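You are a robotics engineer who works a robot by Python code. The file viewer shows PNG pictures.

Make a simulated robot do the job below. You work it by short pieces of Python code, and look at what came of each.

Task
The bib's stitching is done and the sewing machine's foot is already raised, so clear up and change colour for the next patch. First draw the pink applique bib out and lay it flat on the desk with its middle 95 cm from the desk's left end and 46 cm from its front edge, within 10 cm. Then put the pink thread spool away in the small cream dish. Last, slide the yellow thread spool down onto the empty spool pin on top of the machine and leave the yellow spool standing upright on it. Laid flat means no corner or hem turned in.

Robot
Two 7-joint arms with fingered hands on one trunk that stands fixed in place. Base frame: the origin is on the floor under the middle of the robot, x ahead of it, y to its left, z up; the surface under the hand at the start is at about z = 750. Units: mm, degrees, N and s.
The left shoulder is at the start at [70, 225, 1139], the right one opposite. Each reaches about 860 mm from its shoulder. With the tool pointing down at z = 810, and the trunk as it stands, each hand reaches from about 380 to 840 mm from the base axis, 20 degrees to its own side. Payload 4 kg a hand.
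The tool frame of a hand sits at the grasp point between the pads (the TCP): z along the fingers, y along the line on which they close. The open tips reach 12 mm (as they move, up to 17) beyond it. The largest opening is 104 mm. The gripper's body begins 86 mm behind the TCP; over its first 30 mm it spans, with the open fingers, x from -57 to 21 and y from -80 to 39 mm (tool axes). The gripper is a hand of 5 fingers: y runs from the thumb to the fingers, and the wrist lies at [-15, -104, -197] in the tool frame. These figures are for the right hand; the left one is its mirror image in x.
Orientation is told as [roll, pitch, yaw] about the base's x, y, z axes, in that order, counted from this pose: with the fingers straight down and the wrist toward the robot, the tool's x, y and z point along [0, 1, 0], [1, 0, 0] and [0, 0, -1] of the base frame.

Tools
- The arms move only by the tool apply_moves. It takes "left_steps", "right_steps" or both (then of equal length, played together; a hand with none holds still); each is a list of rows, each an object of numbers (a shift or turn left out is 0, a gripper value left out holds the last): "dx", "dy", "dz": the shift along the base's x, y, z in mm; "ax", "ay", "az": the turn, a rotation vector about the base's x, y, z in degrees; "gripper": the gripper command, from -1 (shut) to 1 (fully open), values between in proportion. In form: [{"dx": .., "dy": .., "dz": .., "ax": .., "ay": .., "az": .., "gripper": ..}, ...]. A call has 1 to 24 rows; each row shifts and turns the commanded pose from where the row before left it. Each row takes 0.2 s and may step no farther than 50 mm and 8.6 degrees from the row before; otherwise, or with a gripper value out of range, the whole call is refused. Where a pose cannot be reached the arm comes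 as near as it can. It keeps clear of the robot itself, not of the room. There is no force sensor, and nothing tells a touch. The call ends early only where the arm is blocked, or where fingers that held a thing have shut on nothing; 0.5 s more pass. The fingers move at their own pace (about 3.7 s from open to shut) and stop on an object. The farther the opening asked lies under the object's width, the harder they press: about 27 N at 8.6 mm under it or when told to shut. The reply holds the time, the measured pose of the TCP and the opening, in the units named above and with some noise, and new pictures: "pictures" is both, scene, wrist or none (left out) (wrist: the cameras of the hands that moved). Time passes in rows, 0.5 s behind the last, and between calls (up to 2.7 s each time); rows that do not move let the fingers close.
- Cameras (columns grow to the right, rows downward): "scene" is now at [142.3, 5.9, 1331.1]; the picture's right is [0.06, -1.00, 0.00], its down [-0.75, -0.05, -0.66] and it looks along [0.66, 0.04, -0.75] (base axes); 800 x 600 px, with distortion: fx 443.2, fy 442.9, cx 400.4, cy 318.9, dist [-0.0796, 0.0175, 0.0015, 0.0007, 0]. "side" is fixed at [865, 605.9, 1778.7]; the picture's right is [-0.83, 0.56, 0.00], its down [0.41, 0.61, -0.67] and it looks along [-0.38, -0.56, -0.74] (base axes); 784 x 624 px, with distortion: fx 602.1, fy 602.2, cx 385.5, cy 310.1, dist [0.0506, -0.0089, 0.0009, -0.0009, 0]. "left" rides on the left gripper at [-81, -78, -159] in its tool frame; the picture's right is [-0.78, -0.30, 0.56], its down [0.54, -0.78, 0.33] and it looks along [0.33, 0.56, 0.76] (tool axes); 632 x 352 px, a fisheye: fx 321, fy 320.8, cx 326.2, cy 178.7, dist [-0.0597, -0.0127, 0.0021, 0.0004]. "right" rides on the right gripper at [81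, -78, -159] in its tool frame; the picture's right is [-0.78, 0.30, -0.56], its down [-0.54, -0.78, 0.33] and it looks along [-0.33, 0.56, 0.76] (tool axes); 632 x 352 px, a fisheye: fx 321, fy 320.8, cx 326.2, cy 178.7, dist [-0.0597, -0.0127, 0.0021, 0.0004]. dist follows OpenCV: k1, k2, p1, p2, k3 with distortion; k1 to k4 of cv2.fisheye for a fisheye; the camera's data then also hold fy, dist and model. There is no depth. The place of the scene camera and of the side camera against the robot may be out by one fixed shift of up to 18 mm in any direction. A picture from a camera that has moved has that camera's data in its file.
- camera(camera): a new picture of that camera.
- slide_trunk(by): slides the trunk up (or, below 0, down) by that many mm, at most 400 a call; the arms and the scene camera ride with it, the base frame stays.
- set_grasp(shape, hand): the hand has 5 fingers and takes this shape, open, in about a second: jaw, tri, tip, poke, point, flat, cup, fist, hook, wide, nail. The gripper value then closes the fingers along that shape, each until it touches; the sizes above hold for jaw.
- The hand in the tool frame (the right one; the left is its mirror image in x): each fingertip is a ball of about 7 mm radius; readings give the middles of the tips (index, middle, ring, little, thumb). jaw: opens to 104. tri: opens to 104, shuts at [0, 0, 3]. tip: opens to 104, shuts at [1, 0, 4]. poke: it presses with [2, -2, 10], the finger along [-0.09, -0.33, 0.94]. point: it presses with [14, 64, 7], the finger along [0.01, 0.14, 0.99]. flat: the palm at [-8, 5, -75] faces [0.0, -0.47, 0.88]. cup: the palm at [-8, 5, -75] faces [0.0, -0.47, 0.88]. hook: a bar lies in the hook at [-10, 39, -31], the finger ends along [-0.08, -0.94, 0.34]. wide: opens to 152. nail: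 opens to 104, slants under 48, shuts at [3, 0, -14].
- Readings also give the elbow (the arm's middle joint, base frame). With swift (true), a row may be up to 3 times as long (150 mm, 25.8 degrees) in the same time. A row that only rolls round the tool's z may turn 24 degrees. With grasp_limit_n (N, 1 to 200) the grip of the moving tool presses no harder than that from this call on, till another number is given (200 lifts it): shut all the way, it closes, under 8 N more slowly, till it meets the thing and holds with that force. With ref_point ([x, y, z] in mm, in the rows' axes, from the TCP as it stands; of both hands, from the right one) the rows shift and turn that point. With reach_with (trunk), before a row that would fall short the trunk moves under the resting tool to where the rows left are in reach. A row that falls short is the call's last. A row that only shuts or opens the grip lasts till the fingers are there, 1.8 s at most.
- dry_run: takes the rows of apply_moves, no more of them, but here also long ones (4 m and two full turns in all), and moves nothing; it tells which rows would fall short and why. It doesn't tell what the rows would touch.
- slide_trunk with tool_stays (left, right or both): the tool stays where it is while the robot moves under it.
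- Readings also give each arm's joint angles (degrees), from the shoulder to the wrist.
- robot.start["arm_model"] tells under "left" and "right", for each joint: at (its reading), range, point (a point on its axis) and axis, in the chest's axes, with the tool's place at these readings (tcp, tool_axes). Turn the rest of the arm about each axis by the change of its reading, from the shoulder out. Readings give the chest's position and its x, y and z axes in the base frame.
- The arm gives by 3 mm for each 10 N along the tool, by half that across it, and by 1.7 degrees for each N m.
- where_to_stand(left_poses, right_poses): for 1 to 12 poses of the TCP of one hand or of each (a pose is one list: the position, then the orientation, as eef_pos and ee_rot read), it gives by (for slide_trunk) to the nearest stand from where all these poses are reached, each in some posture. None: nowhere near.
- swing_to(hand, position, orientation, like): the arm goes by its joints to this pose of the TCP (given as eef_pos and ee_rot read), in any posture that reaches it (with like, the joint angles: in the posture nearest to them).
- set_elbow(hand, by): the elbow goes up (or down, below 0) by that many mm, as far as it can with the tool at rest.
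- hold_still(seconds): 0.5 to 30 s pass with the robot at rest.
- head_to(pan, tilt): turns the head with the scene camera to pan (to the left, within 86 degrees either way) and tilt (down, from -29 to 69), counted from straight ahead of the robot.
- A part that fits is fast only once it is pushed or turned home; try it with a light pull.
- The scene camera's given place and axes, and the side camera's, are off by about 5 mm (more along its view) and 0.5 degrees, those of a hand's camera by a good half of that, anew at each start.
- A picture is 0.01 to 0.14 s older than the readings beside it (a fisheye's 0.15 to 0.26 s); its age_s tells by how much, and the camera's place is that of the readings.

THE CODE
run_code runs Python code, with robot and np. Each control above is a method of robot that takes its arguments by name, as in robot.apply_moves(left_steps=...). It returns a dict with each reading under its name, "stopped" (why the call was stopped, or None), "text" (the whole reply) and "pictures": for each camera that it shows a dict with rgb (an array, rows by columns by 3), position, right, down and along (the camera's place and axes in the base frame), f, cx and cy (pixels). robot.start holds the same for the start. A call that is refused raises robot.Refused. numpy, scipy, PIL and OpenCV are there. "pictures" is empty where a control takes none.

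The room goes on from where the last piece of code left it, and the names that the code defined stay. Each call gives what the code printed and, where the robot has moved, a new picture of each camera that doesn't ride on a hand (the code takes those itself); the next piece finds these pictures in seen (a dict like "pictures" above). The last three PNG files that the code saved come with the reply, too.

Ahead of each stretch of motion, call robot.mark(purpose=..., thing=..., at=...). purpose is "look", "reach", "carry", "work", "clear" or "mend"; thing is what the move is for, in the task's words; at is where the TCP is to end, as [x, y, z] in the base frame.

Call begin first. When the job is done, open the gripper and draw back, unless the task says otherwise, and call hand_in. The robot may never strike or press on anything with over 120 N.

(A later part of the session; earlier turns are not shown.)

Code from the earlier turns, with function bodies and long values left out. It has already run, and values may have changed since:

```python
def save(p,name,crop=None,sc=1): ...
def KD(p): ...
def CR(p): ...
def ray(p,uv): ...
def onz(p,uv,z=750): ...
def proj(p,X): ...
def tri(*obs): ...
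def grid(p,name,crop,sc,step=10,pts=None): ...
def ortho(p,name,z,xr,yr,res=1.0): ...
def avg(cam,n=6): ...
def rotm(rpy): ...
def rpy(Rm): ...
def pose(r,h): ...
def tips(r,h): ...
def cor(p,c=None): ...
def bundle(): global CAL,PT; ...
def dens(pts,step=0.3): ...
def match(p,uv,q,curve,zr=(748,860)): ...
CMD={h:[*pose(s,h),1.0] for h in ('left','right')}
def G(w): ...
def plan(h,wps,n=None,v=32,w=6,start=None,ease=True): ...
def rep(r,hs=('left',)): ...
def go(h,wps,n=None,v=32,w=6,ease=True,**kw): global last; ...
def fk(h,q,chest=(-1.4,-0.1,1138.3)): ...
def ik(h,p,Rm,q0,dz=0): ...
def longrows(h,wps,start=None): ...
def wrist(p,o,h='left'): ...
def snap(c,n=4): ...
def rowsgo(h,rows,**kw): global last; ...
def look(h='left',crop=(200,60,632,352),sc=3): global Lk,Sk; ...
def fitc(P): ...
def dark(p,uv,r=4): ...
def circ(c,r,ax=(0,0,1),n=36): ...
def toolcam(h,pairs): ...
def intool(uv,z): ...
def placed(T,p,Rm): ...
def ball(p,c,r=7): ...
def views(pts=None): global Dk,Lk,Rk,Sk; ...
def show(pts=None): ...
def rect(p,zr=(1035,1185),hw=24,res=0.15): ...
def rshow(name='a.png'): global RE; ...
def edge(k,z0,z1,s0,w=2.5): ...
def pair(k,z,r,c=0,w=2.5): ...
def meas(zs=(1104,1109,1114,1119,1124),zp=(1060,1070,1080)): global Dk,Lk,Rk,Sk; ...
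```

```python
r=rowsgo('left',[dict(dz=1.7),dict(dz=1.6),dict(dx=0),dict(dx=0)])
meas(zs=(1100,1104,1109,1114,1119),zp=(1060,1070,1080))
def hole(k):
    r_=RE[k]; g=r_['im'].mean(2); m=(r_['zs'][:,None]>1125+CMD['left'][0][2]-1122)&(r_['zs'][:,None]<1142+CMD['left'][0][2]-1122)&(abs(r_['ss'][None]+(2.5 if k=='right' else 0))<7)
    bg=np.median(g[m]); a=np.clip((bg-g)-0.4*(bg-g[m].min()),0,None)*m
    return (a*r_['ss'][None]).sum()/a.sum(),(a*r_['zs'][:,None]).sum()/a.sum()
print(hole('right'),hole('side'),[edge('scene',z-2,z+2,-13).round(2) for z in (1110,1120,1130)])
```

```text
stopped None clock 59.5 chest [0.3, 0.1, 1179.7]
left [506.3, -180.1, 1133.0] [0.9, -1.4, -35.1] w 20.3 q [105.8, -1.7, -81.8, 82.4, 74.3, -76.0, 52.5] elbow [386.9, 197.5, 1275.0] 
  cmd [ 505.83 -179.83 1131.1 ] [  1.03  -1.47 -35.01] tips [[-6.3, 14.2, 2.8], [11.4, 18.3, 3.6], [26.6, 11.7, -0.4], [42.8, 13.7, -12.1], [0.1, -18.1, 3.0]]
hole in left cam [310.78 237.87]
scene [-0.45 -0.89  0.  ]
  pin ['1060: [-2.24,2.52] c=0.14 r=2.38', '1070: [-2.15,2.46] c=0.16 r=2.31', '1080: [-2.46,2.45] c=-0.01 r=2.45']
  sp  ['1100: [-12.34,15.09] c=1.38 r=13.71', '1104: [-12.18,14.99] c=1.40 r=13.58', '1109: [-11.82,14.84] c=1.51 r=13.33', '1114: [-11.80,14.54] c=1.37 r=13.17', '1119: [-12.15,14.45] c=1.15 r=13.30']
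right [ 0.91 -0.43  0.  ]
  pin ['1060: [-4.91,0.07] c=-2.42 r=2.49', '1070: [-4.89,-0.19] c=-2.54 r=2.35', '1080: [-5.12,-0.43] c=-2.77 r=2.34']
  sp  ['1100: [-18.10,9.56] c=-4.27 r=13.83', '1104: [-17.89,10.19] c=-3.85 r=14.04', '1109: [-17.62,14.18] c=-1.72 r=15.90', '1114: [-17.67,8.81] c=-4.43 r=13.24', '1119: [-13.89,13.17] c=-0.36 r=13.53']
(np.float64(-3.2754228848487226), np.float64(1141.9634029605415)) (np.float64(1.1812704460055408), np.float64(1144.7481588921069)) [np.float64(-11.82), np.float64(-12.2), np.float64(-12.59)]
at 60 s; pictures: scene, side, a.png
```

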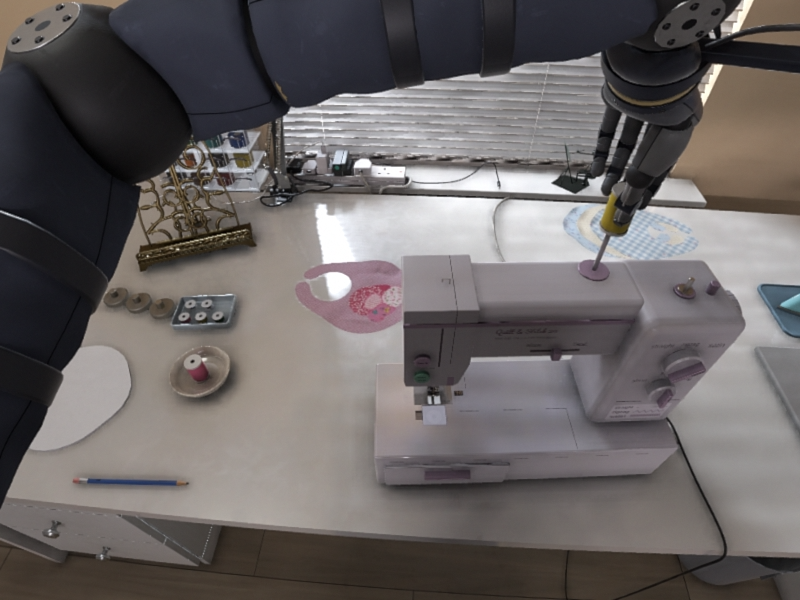

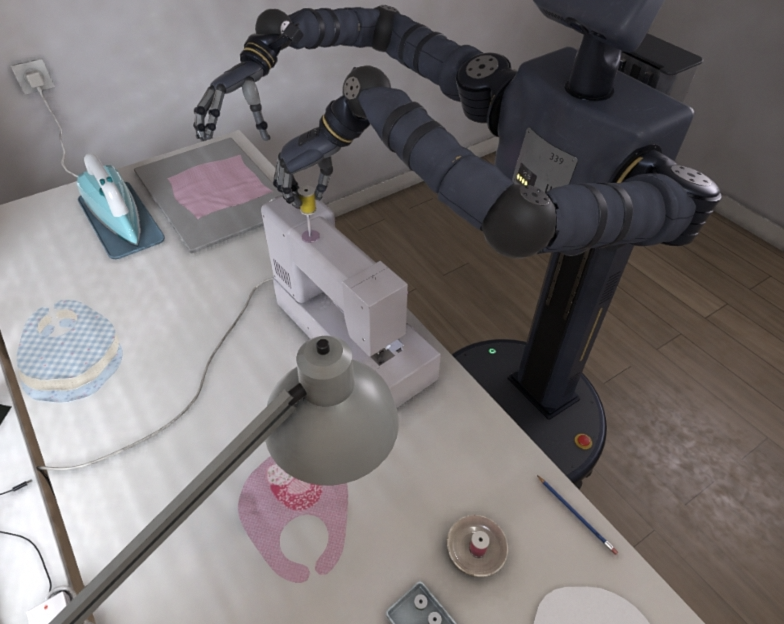

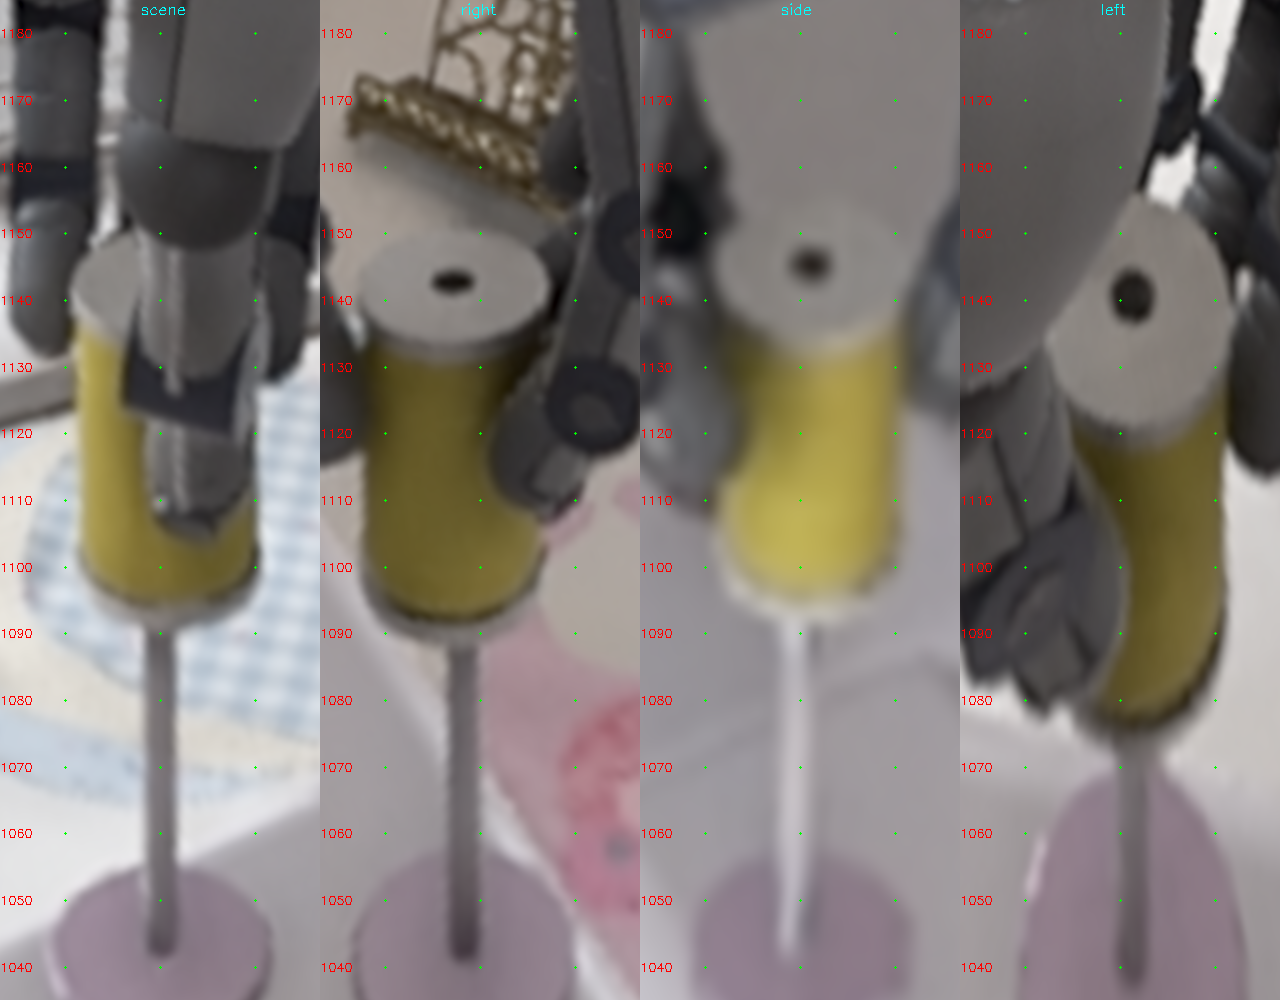

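```python
r=rowsgo('left',[dict(dx=.85,dy=.45),dict(dx=.85,dy=.45,dz=-.4),dict(dx=0),dict(dx=0)])
meas(zs=(1100,1104,1109,1114,1119),zp=(1060,1070,1080))
```

```text
stopped None clock 60.4 chest [0.3, 0.1, 1179.6]
left [507.6, -180.0, 1133.3] [0.9, -1.4, -35.1] w 20.3 q [106.6, -1.5, -82.8, 82.3, 75.2, -75.0, 52.6] elbow [387.1, 197.0, 1275.6] 
  cmd [ 507.53 -178.93 1130.7 ] [  1.03  -1.47 -35.01] tips [[-6.3, 14.2, 2.8], [11.4, 18.3, 3.6], [26.6, 11.7, -0.4], [42.8, 13.7, -12.1], [0.1, -18.1, 3.0]]
hole in left cam [310.79 237.9 ]
scene [-0.45 -0.89  0.  ]
  pin ['1060: [-2.28,2.58] c=0.15 r=2.43', '1070: [-2.19,2.52] c=0.16 r=2.35', '1080: [-2.40,2.48] c=0.04 r=2.44']
  sp  ['1100: [-13.22,14.01] c=0.39 r=13.62', '1104: [-13.39,14.00] c=0.30 r=13.70', '1109: [-12.93,13.75] c=0.41 r=13.34', '1114: [-12.69,13.59] c=0.45 r=13.14', '1119: [-12.92,13.44] c=0.26 r=13.18']
right [ 0.91 -0.42  0.  ]
  pin ['1060: [-3.97,1.21] c=-1.38 r=2.59', '1070: [-3.92,0.88] c=-1.52 r=2.40', '1080: [-4.09,0.68] c=-1.71 r=2.38']
  sp  ['1100: [-16.13,11.12] c=-2.50 r=13.62', '1104: [-16.24,11.74] c=-2.25 r=13.99', '1109: [-15.84,14.33] c=-0.76 r=15.08', '1114: [-15.74,10.45] c=-2.64 r=13.09', '1119: [-15.61,13.21] c=-1.20 r=14.41']
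at 60 s; pictures: scene, side, a.png
```

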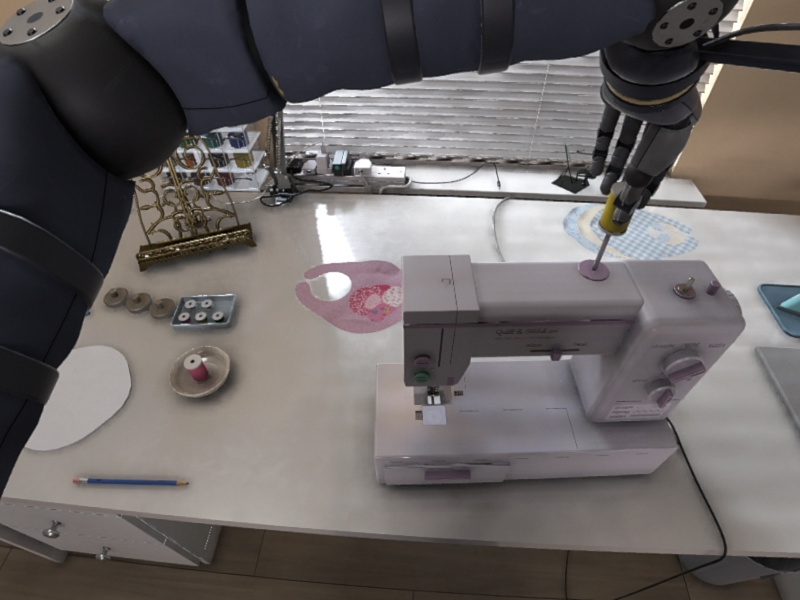

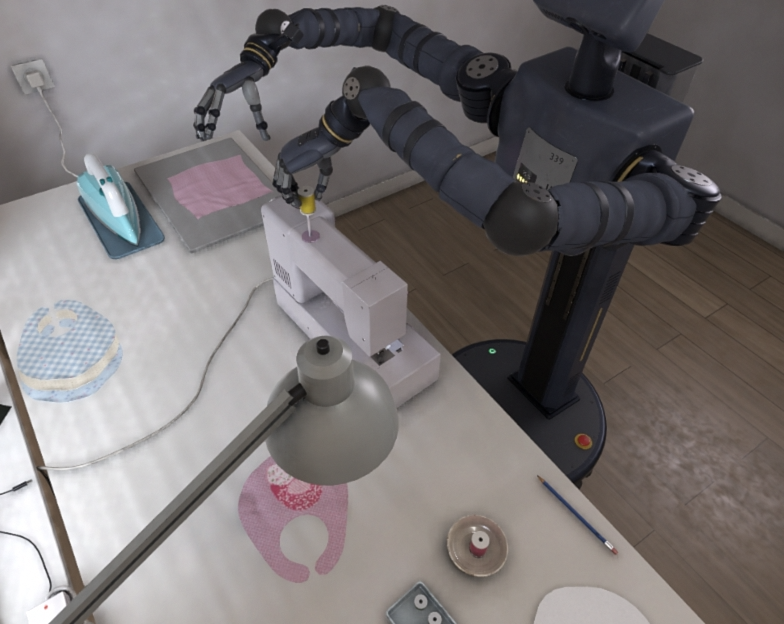

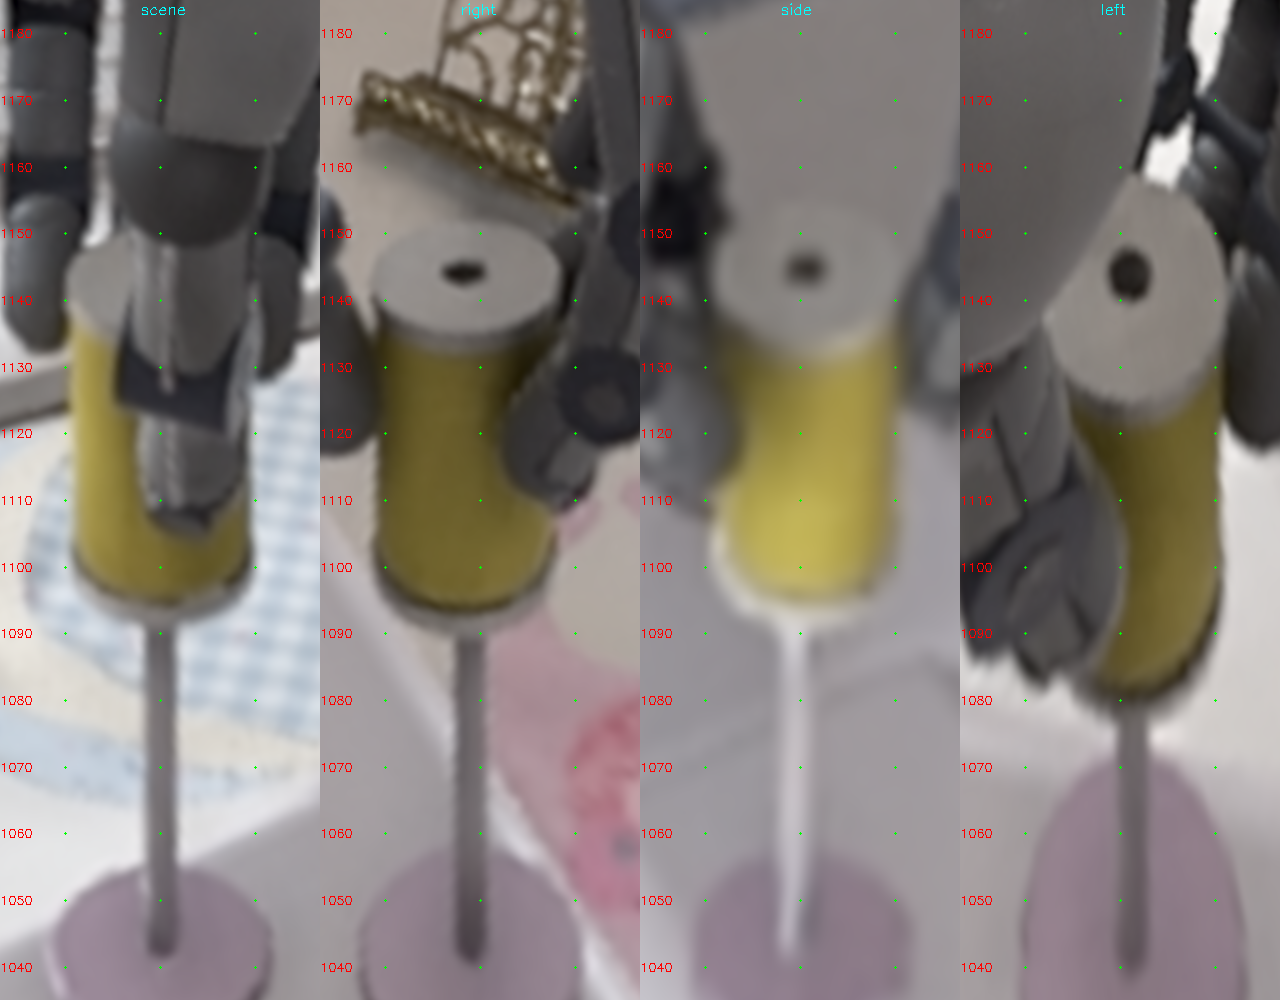

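```python
robot.mark(purpose='work',thing='yellow thread spool onto the spool pin',at=[507.5,-179,1073])
r=rowsgo('left',[dict(dx=.15,dy=.05,dz=-1),dict(dz=-1.2),dict(dz=-1.5),dict(dz=-1.8),dict(dx=0)])
meas(zs=(1095,1099,1104,1109,1114),zp=(1060,1070,1076))
```

```text
stopped None clock 61.8 chest [-0.3, 0.2, 1179.7]
left [505.7, -178.5, 1130.1] [0.8, -1.6, -34.8] w 21.0 q [106.3, -1.2, -82.9, 83.1, 74.7, -74.8, 53.0] elbow [383.2, 196.5, 1275.2] 
  cmd [ 507.68 -178.88 1125.2 ] [  1.03  -1.47 -35.01] tips [[-6.3, 14.2, 2.8], [11.4, 18.3, 3.6], [26.6, 11.7, -0.4], [42.8, 13.7, -12.1], [0.1, -18.1, 3.0]]
hole in left cam [310.24 237.7 ]
scene [-0.45 -0.89  0.  ]
  pin ['1060: [-2.23,2.54] c=0.16 r=2.38', '1070: [-2.03,2.50] c=0.23 r=2.27', '1076: [-2.29,2.40] c=0.06 r=2.34']
  sp  ['1095: [-13.08,12.95] c=-0.07 r=13.01', '1099: [-13.73,13.55] c=-0.09 r=13.64', '1104: [-13.42,13.15] c=-0.14 r=13.29', '1109: [-13.37,13.14] c=-0.12 r=13.25', '1114: [-13.12,13.07] c=-0.03 r=13.10']
right [ 0.9  -0.43  0.  ]
  pin ['1060: [-4.29,0.90] c=-1.69 r=2.60', '1070: [-4.22,0.40] c=-1.91 r=2.31', '1076: [-4.29,0.53] c=-1.88 r=2.41']
  sp  ['1095: [-17.11,8.87] c=-4.12 r=12.99', '1099: [-17.72,9.93] c=-3.89 r=13.83', '1104: [-17.30,10.45] c=-3.43 r=13.87', '1109: [-17.35,15.07] c=-1.14 r=16.21', '1114: [-17.38,9.41] c=-3.98 r=13.40']
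at 62 s; pictures: scene, side, a.png
```

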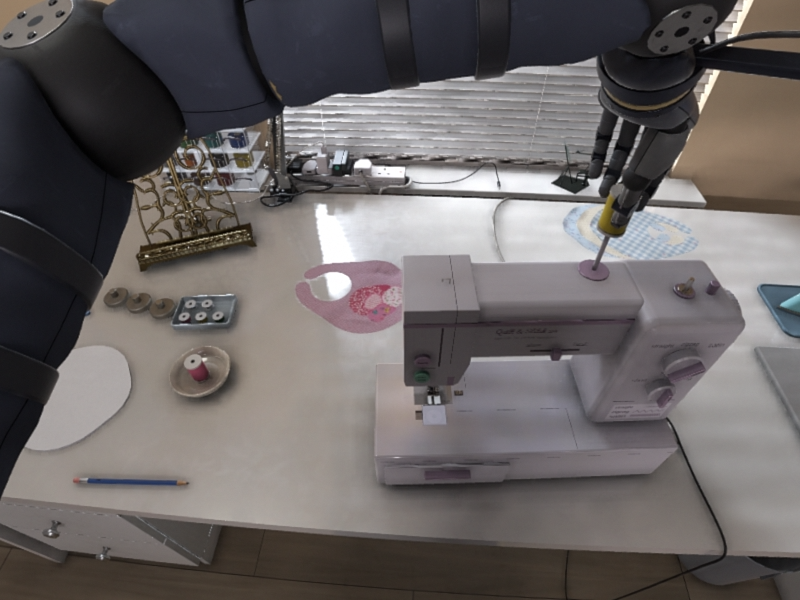

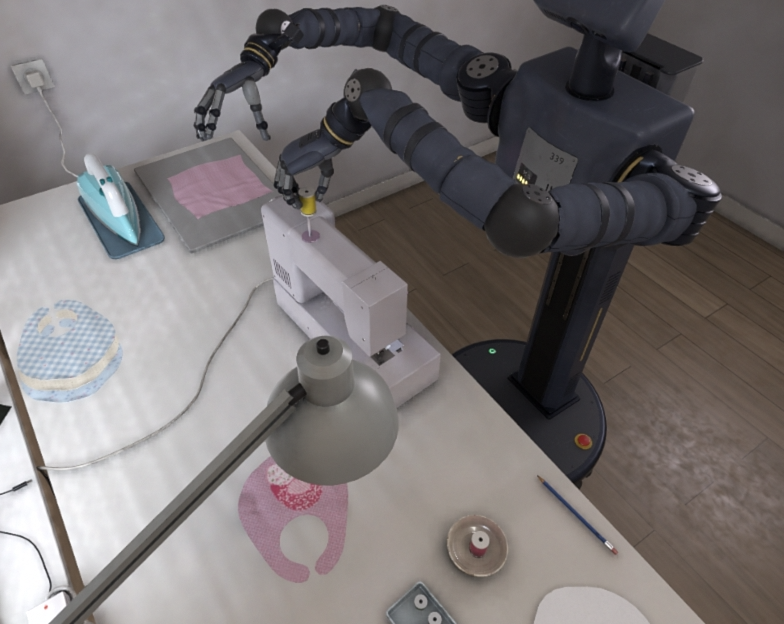

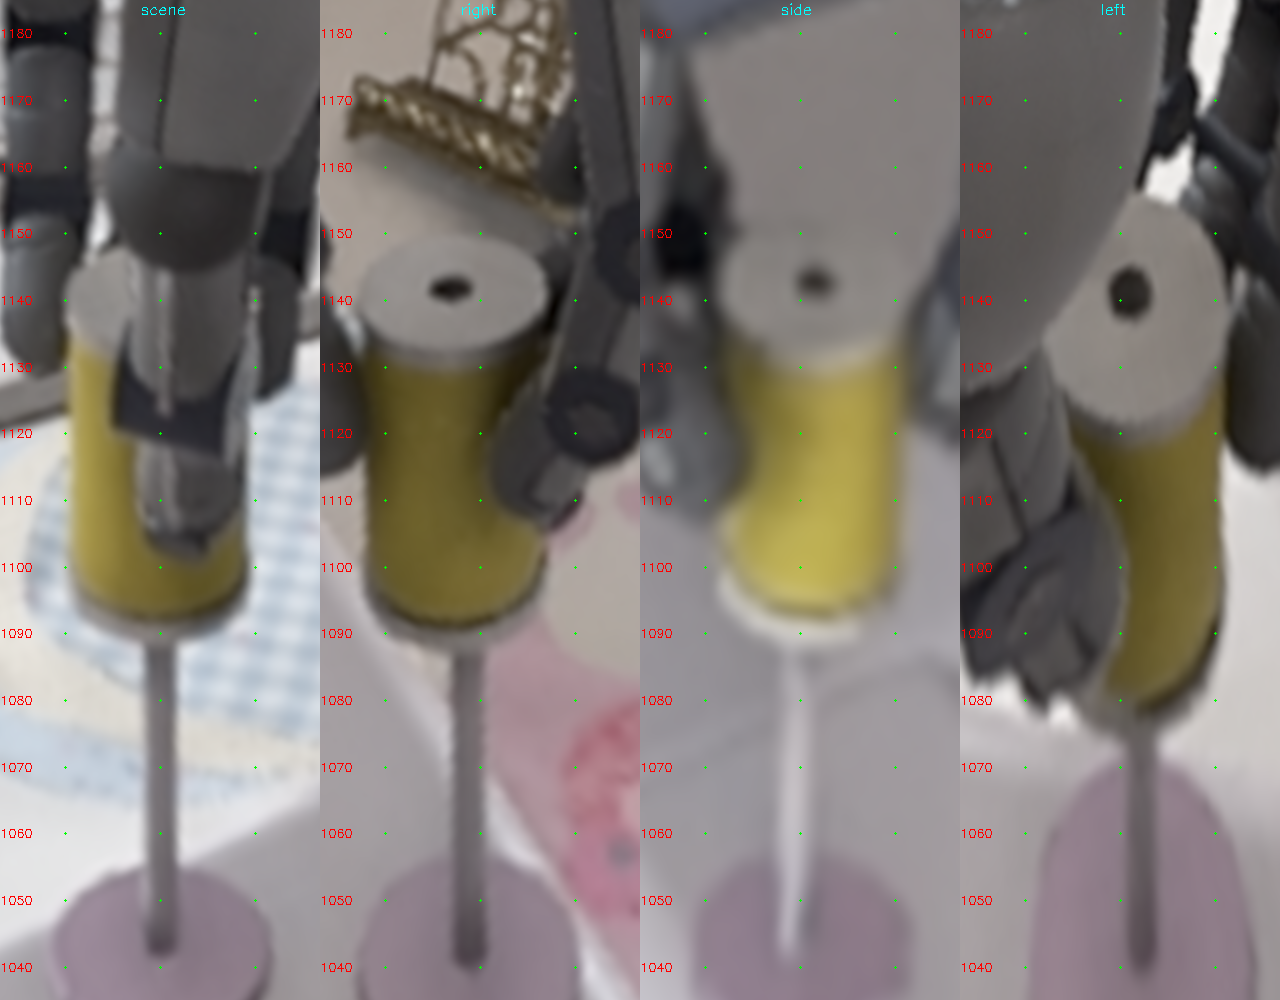

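```python
robot.mark(purpose='mend',thing='yellow thread spool onto the spool pin',at=[509,-179.6,1127])
r=rowsgo('left',[dict(dz=1,dx=.3,dy=-.15),dict(dz=.6,dx=.4,dy=-.2),dict(dx=.4,dy=-.2),dict(dx=.4,dy=-.2),dict(dx=0),dict(dx=0)])
meas(zs=(1095,1099,1104,1109,1114),zp=(1060,1070,1076))
```

```text
stopped None clock 63.1 chest [-0.1, -0.7, 1180.0]
left [508.2, -179.7, 1130.6] [0.8, -1.4, -35.0] w 21.7 q [106.2, -1.4, -82.9, 82.4, 74.8, -74.8, 52.6] elbow [387.4, 193.6, 1273.5] 
  cmd [ 509.18 -179.63 1126.8 ] [  1.03  -1.47 -35.01] tips [[-6.3, 14.2, 2.8], [11.4, 18.3, 3.6], [26.6, 11.7, -0.4], [42.8, 13.7, -12.1], [0.1, -18.5, 1.2]]
hole in left cam [309.55 237.01]
scene [-0.45 -0.89  0.  ]
  pin ['1060: [-2.28,2.47] c=0.10 r=2.38', '1070: [-2.17,2.45] c=0.14 r=2.31', '1076: [-2.32,2.35] c=0.02 r=2.33']
  sp  ['1095: [-13.23,12.42] c=-0.40 r=12.83', '1099: [-13.97,13.17] c=-0.40 r=13.57', '1104: [-13.81,12.97] c=-0.42 r=13.39', '1109: [-13.77,12.68] c=-0.54 r=13.23', '1114: [-13.61,12.65] c=-0.48 r=13.13']
right [ 0.9  -0.43  0.  ]
  pin ['1060: [-4.28,0.93] c=-1.68 r=2.61', '1070: [-4.20,0.37] c=-1.91 r=2.28', '1076: [-4.32,0.55] c=-1.89 r=2.44']
  sp  ['1095: [-16.37,9.32] c=-3.53 r=12.84', '1099: [-17.24,10.49] c=-3.37 r=13.87', '1104: [-17.04,10.40] c=-3.32 r=13.72', '1109: [-16.48,10.88] c=-2.80 r=13.68', '1114: [-16.25,11.34] c=-2.46 r=13.80']
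at 63 s; pictures: scene, side, a.png
```

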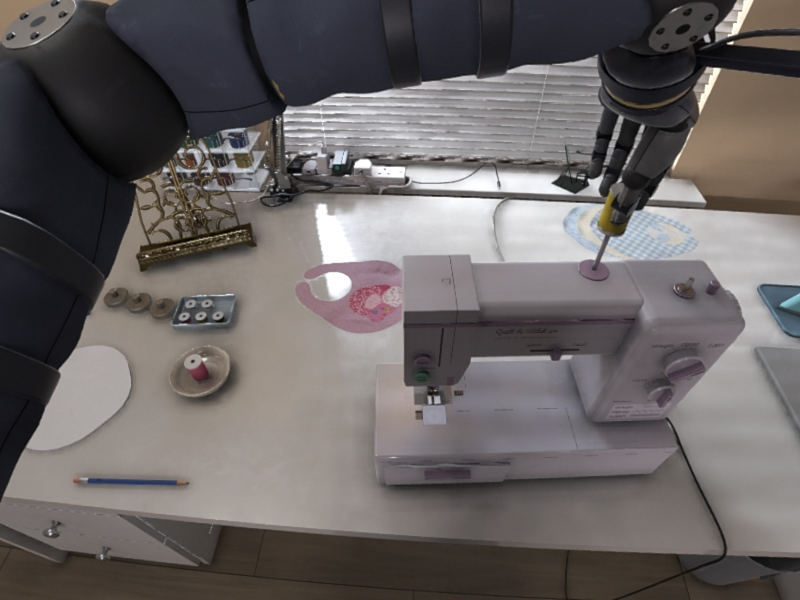

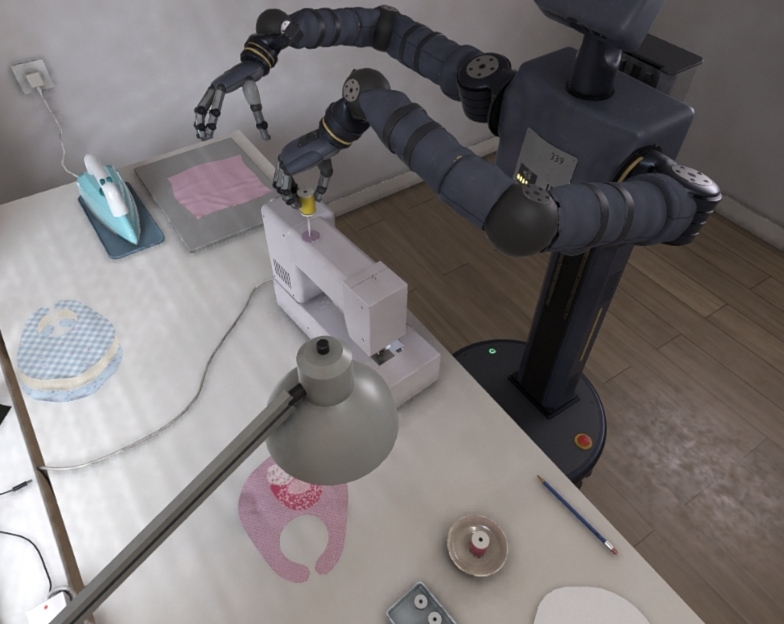

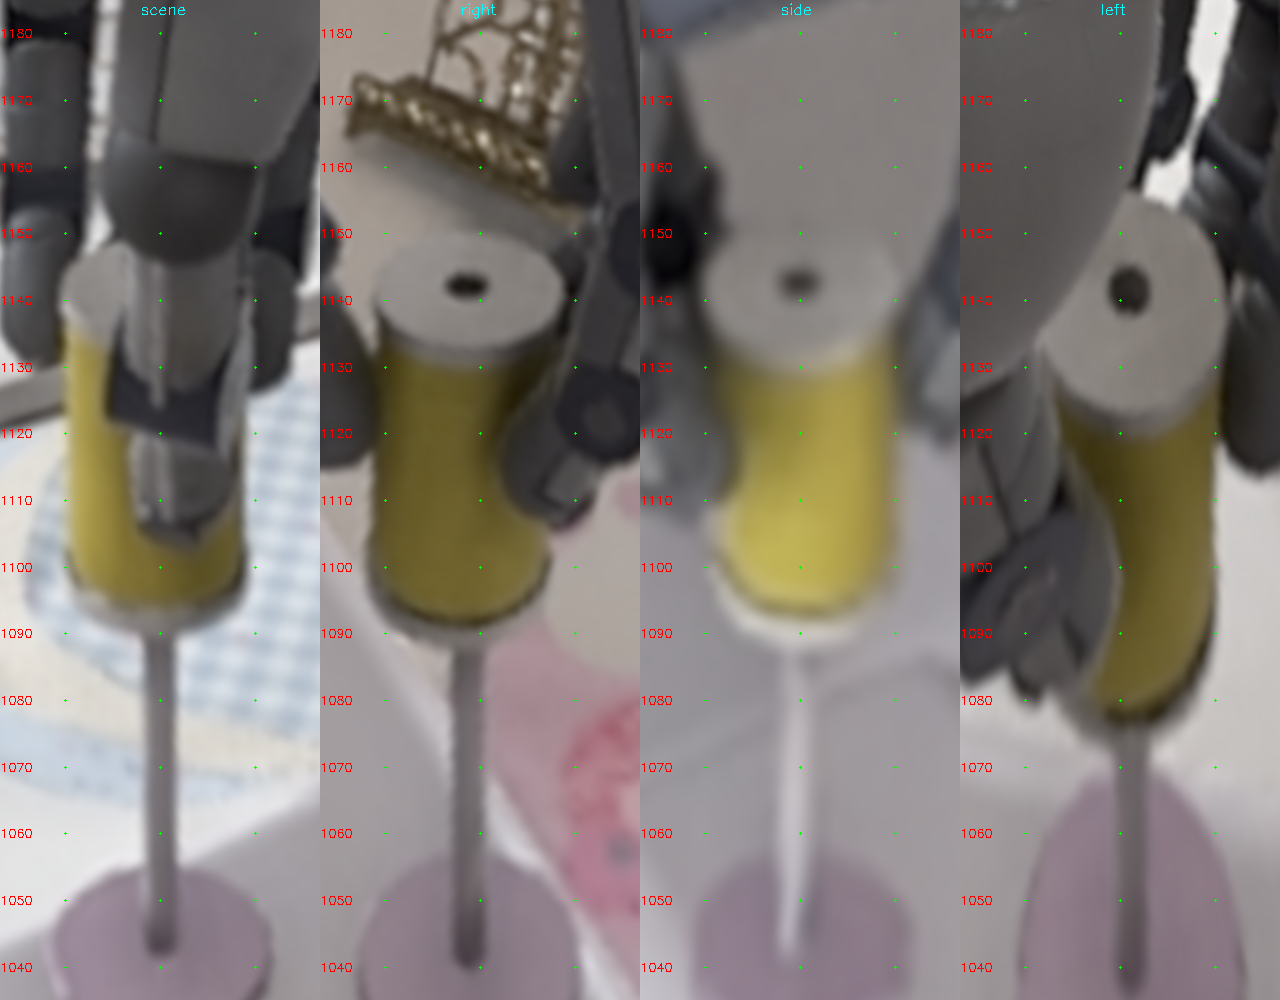

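```python
r=rowsgo('left',[dict(dz=.25,dx=.15,dy=-.28)]*3+[dict(dx=0),dict(dx=0)])
meas(zs=(1095,1099,1104,1109,1114),zp=(1060,1070,1076))
```

```text
stopped None clock 64.2 chest [0.1, 0.8, 1179.1]
left [509.9, -180.9, 1127.8] [0.8, -1.3, -35.0] w 20.9 q [106.1, -1.7, -83.0, 82.1, 74.8, -74.8, 52.4] elbow [382.8, 197.1, 1271.2] 
  cmd [ 509.63 -180.47 1127.55] [  1.03  -1.47 -35.01] tips [[-6.3, 14.2, 2.8], [10.5, 18.2, 4.0], [26.6, 11.7, -0.4], [42.8, 13.7, -12.1], [0.0, -18.0, 2.9]]
hole in left cam [310.01 237.52]
scene [-0.45 -0.89  0.  ]
  pin ['1060: [-2.27,2.56] c=0.15 r=2.41', '1070: [-2.31,2.44] c=0.07 r=2.38', '1076: [-2.50,2.42] c=-0.04 r=2.46']
  sp  ['1095: [-12.96,13.66] c=0.35 r=13.31', '1099: [-13.19,14.12] c=0.47 r=13.65', '1104: [-12.77,13.62] c=0.42 r=13.20', '1109: [-12.80,13.67] c=0.44 r=13.24', '1114: [-12.78,13.31] c=0.27 r=13.04']
right [ 0.91 -0.42  0.  ]
  pin ['1060: [-2.59,2.62] c=0.02 r=2.61', '1070: [-2.56,2.22] c=-0.17 r=2.39', '1076: [-2.54,2.10] c=-0.22 r=2.32']
  sp  ['1095: [-13.06,14.45] c=0.69 r=13.76', '1099: [-12.97,14.52] c=0.78 r=13.75', '1104: [-12.44,13.72] c=0.64 r=13.08', '1109: [-12.41,14.24] c=0.91 r=13.33', '1114: [-12.29,11.38] c=-0.46 r=11.84']
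at 64 s; pictures: scene, side, a.png
```

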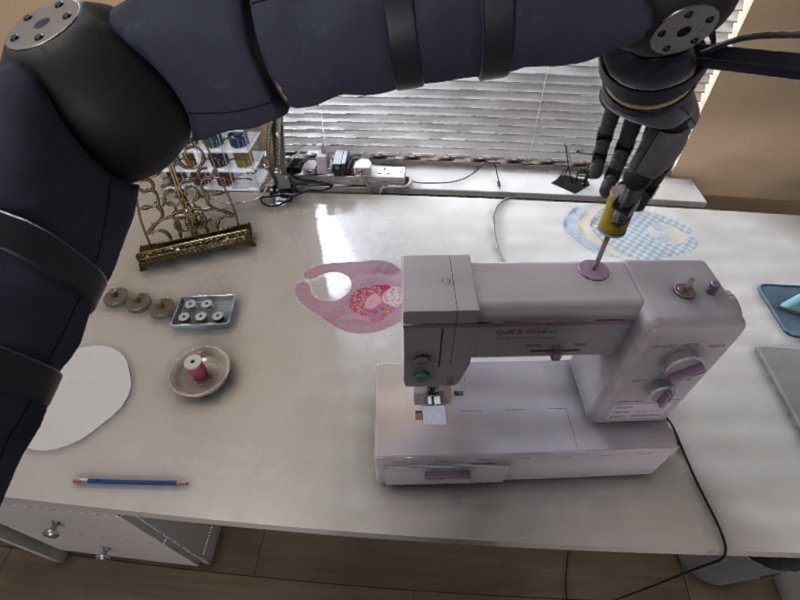

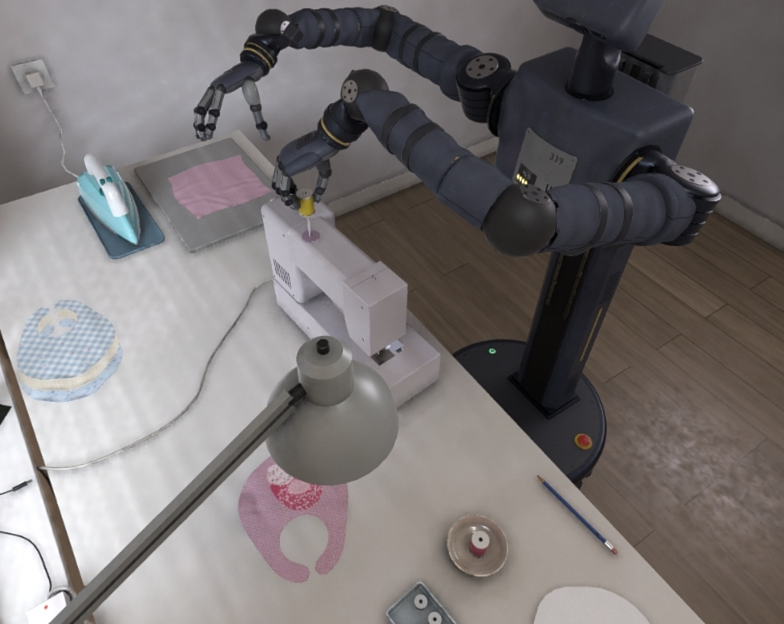

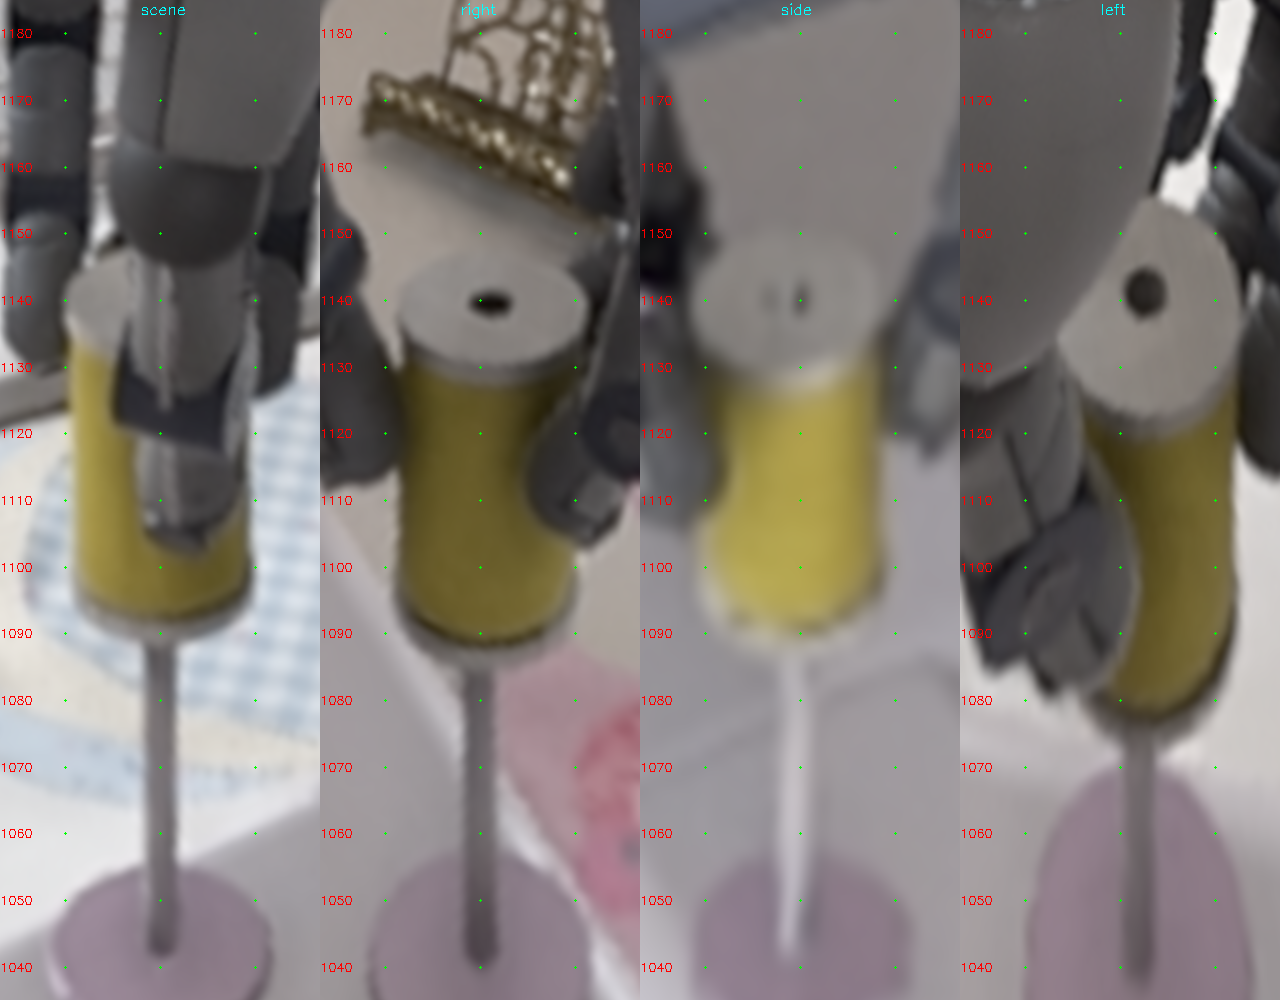

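```python
robot.mark(purpose='work',thing='yellow thread spool onto the spool pin',at=[508.5,-179.5,1074])
r=rowsgo('left',[dict(dz=-2,dx=-.3,dy=.25)]*4+[dict(dz=-2)]*2+[dict(dx=0)])
meas(zs=(1085,1089,1094,1099),zp=(1060,1065))
```

```text
stopped None clock 65.7 chest [0.0, 0.8, 1179.1]
left [509.4, -179.5, 1115.6] [0.9, -1.3, -35.0] w 20.9 q [105.0, -1.2, -83.8, 83.5, 73.5, -74.2, 53.5] elbow [388.1, 198.3, 1267.3] 
  cmd [ 508.43 -179.47 1115.55] [  1.03  -1.47 -35.01] tips [[-6.3, 14.2, 2.8], [11.0, 19.2, 3.5], [26.6, 11.7, -0.4], [42.8, 13.7, -12.1], [0.0, -18.0, 2.9]]
hole in left cam [310.01 237.58]
scene [-0.45 -0.89  0.  ]
  pin ['1060: [-2.39,2.46] c=0.04 r=2.43', '1065: [-2.53,2.36] c=-0.08 r=2.45']
  sp  ['1085: [-14.23,13.48] c=-0.37 r=13.86', '1089: [-13.98,13.19] c=-0.40 r=13.58', '1094: [-13.64,12.87] c=-0.39 r=13.26', '1099: [-13.71,12.65] c=-0.53 r=13.18']
right [ 0.91 -0.42  0.  ]
  pin ['1060: [-2.87,2.29] c=-0.29 r=2.58', '1065: [-2.78,2.03] c=-0.37 r=2.41']
  sp  ['1085: [-14.30,13.12] c=-0.59 r=13.71', '1089: [-14.06,13.54] c=-0.26 r=13.80', '1094: [-13.72,8.75] c=-2.48 r=11.24', '1099: [-13.66,13.13] c=-0.27 r=13.40']
at 66 s; pictures: scene, side, a.png
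```

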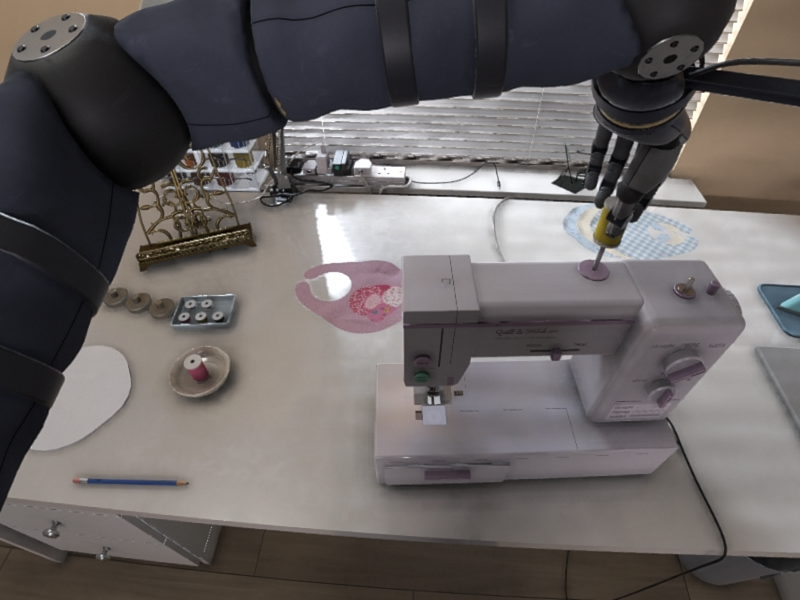

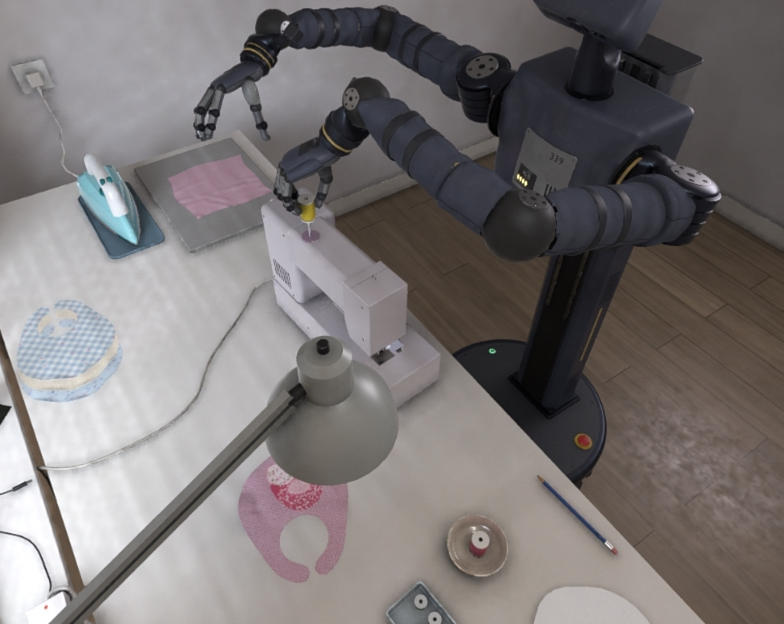

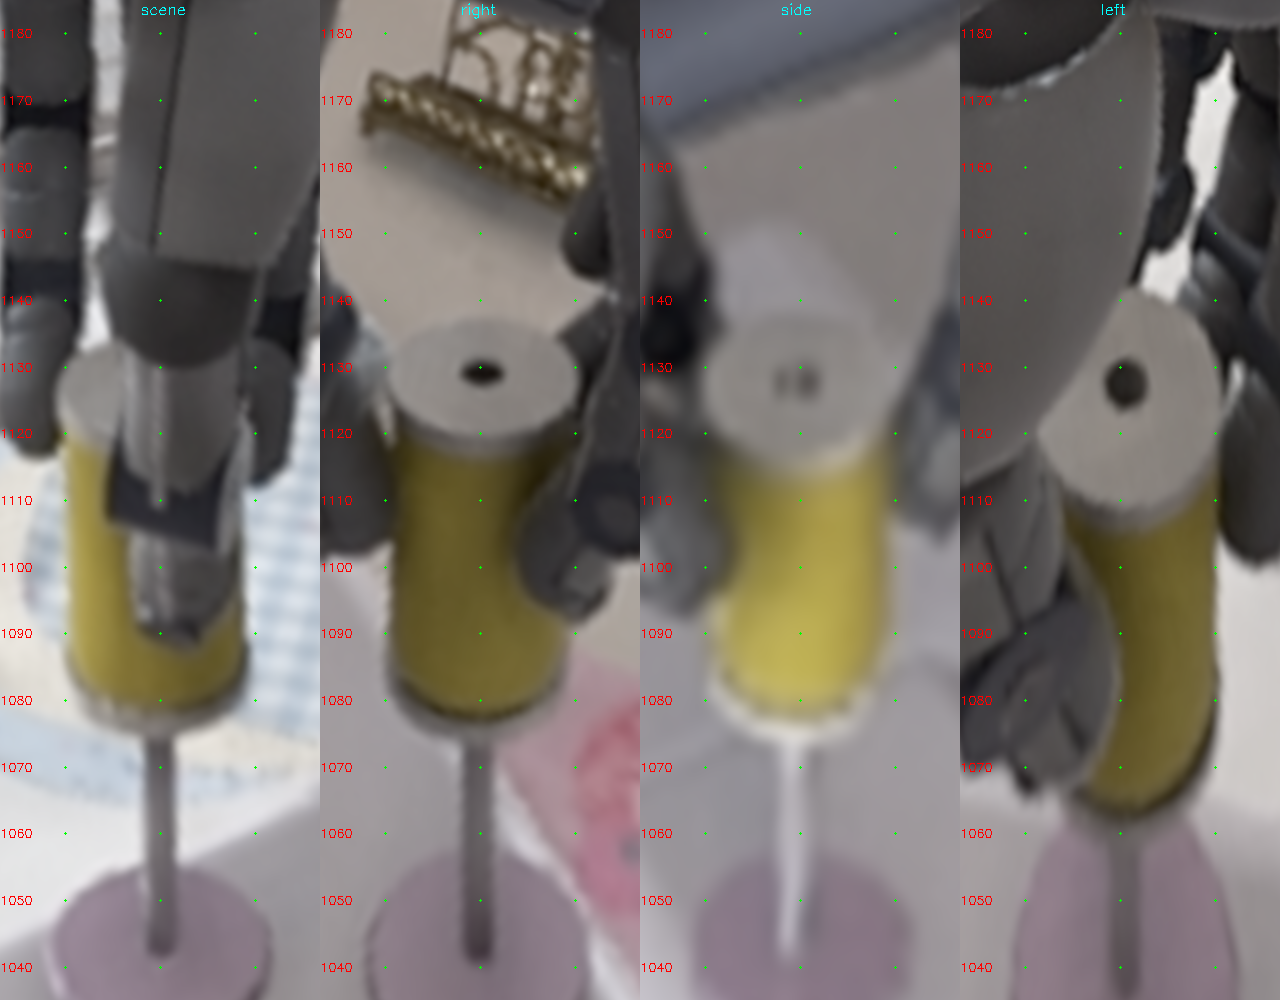

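```python
rows,e=plan('left',[(CMD['left'][0]+[-.6,-.1,-41.5],None,None)],n=12)
r=rowsgo('left',rows+[dict(dx=0)])
Lk,Sk,Rk,Dk=snap('left',4),snap('scene',4),snap('right',4),snap('side',4)
rect.__defaults__=((1010,1160),24,0.15)
rshow()
```

```text
stopped None clock 68.4 chest [0.2, 0.7, 1179.1]
left [507.8, -178.5, 1074.6] [0.8, -1.4, -35.0] w 20.2 q [101.3, -0.6, -86.4, 86.4, 69.2, -72.0, 56.5] elbow [392.9, 200.4, 1242.9] 
  cmd [ 507.83 -179.57 1074.05] [  1.03  -1.47 -35.01] tips [[-5.3, 14.4, 3.5], [11.9, 18.1, 3.7], [26.6, 11.7, -0.4], [42.8, 13.7, -12.1], [-1.1, -18.8, 3.6]]
at 68 s; pictures: scene, side, a.png
```

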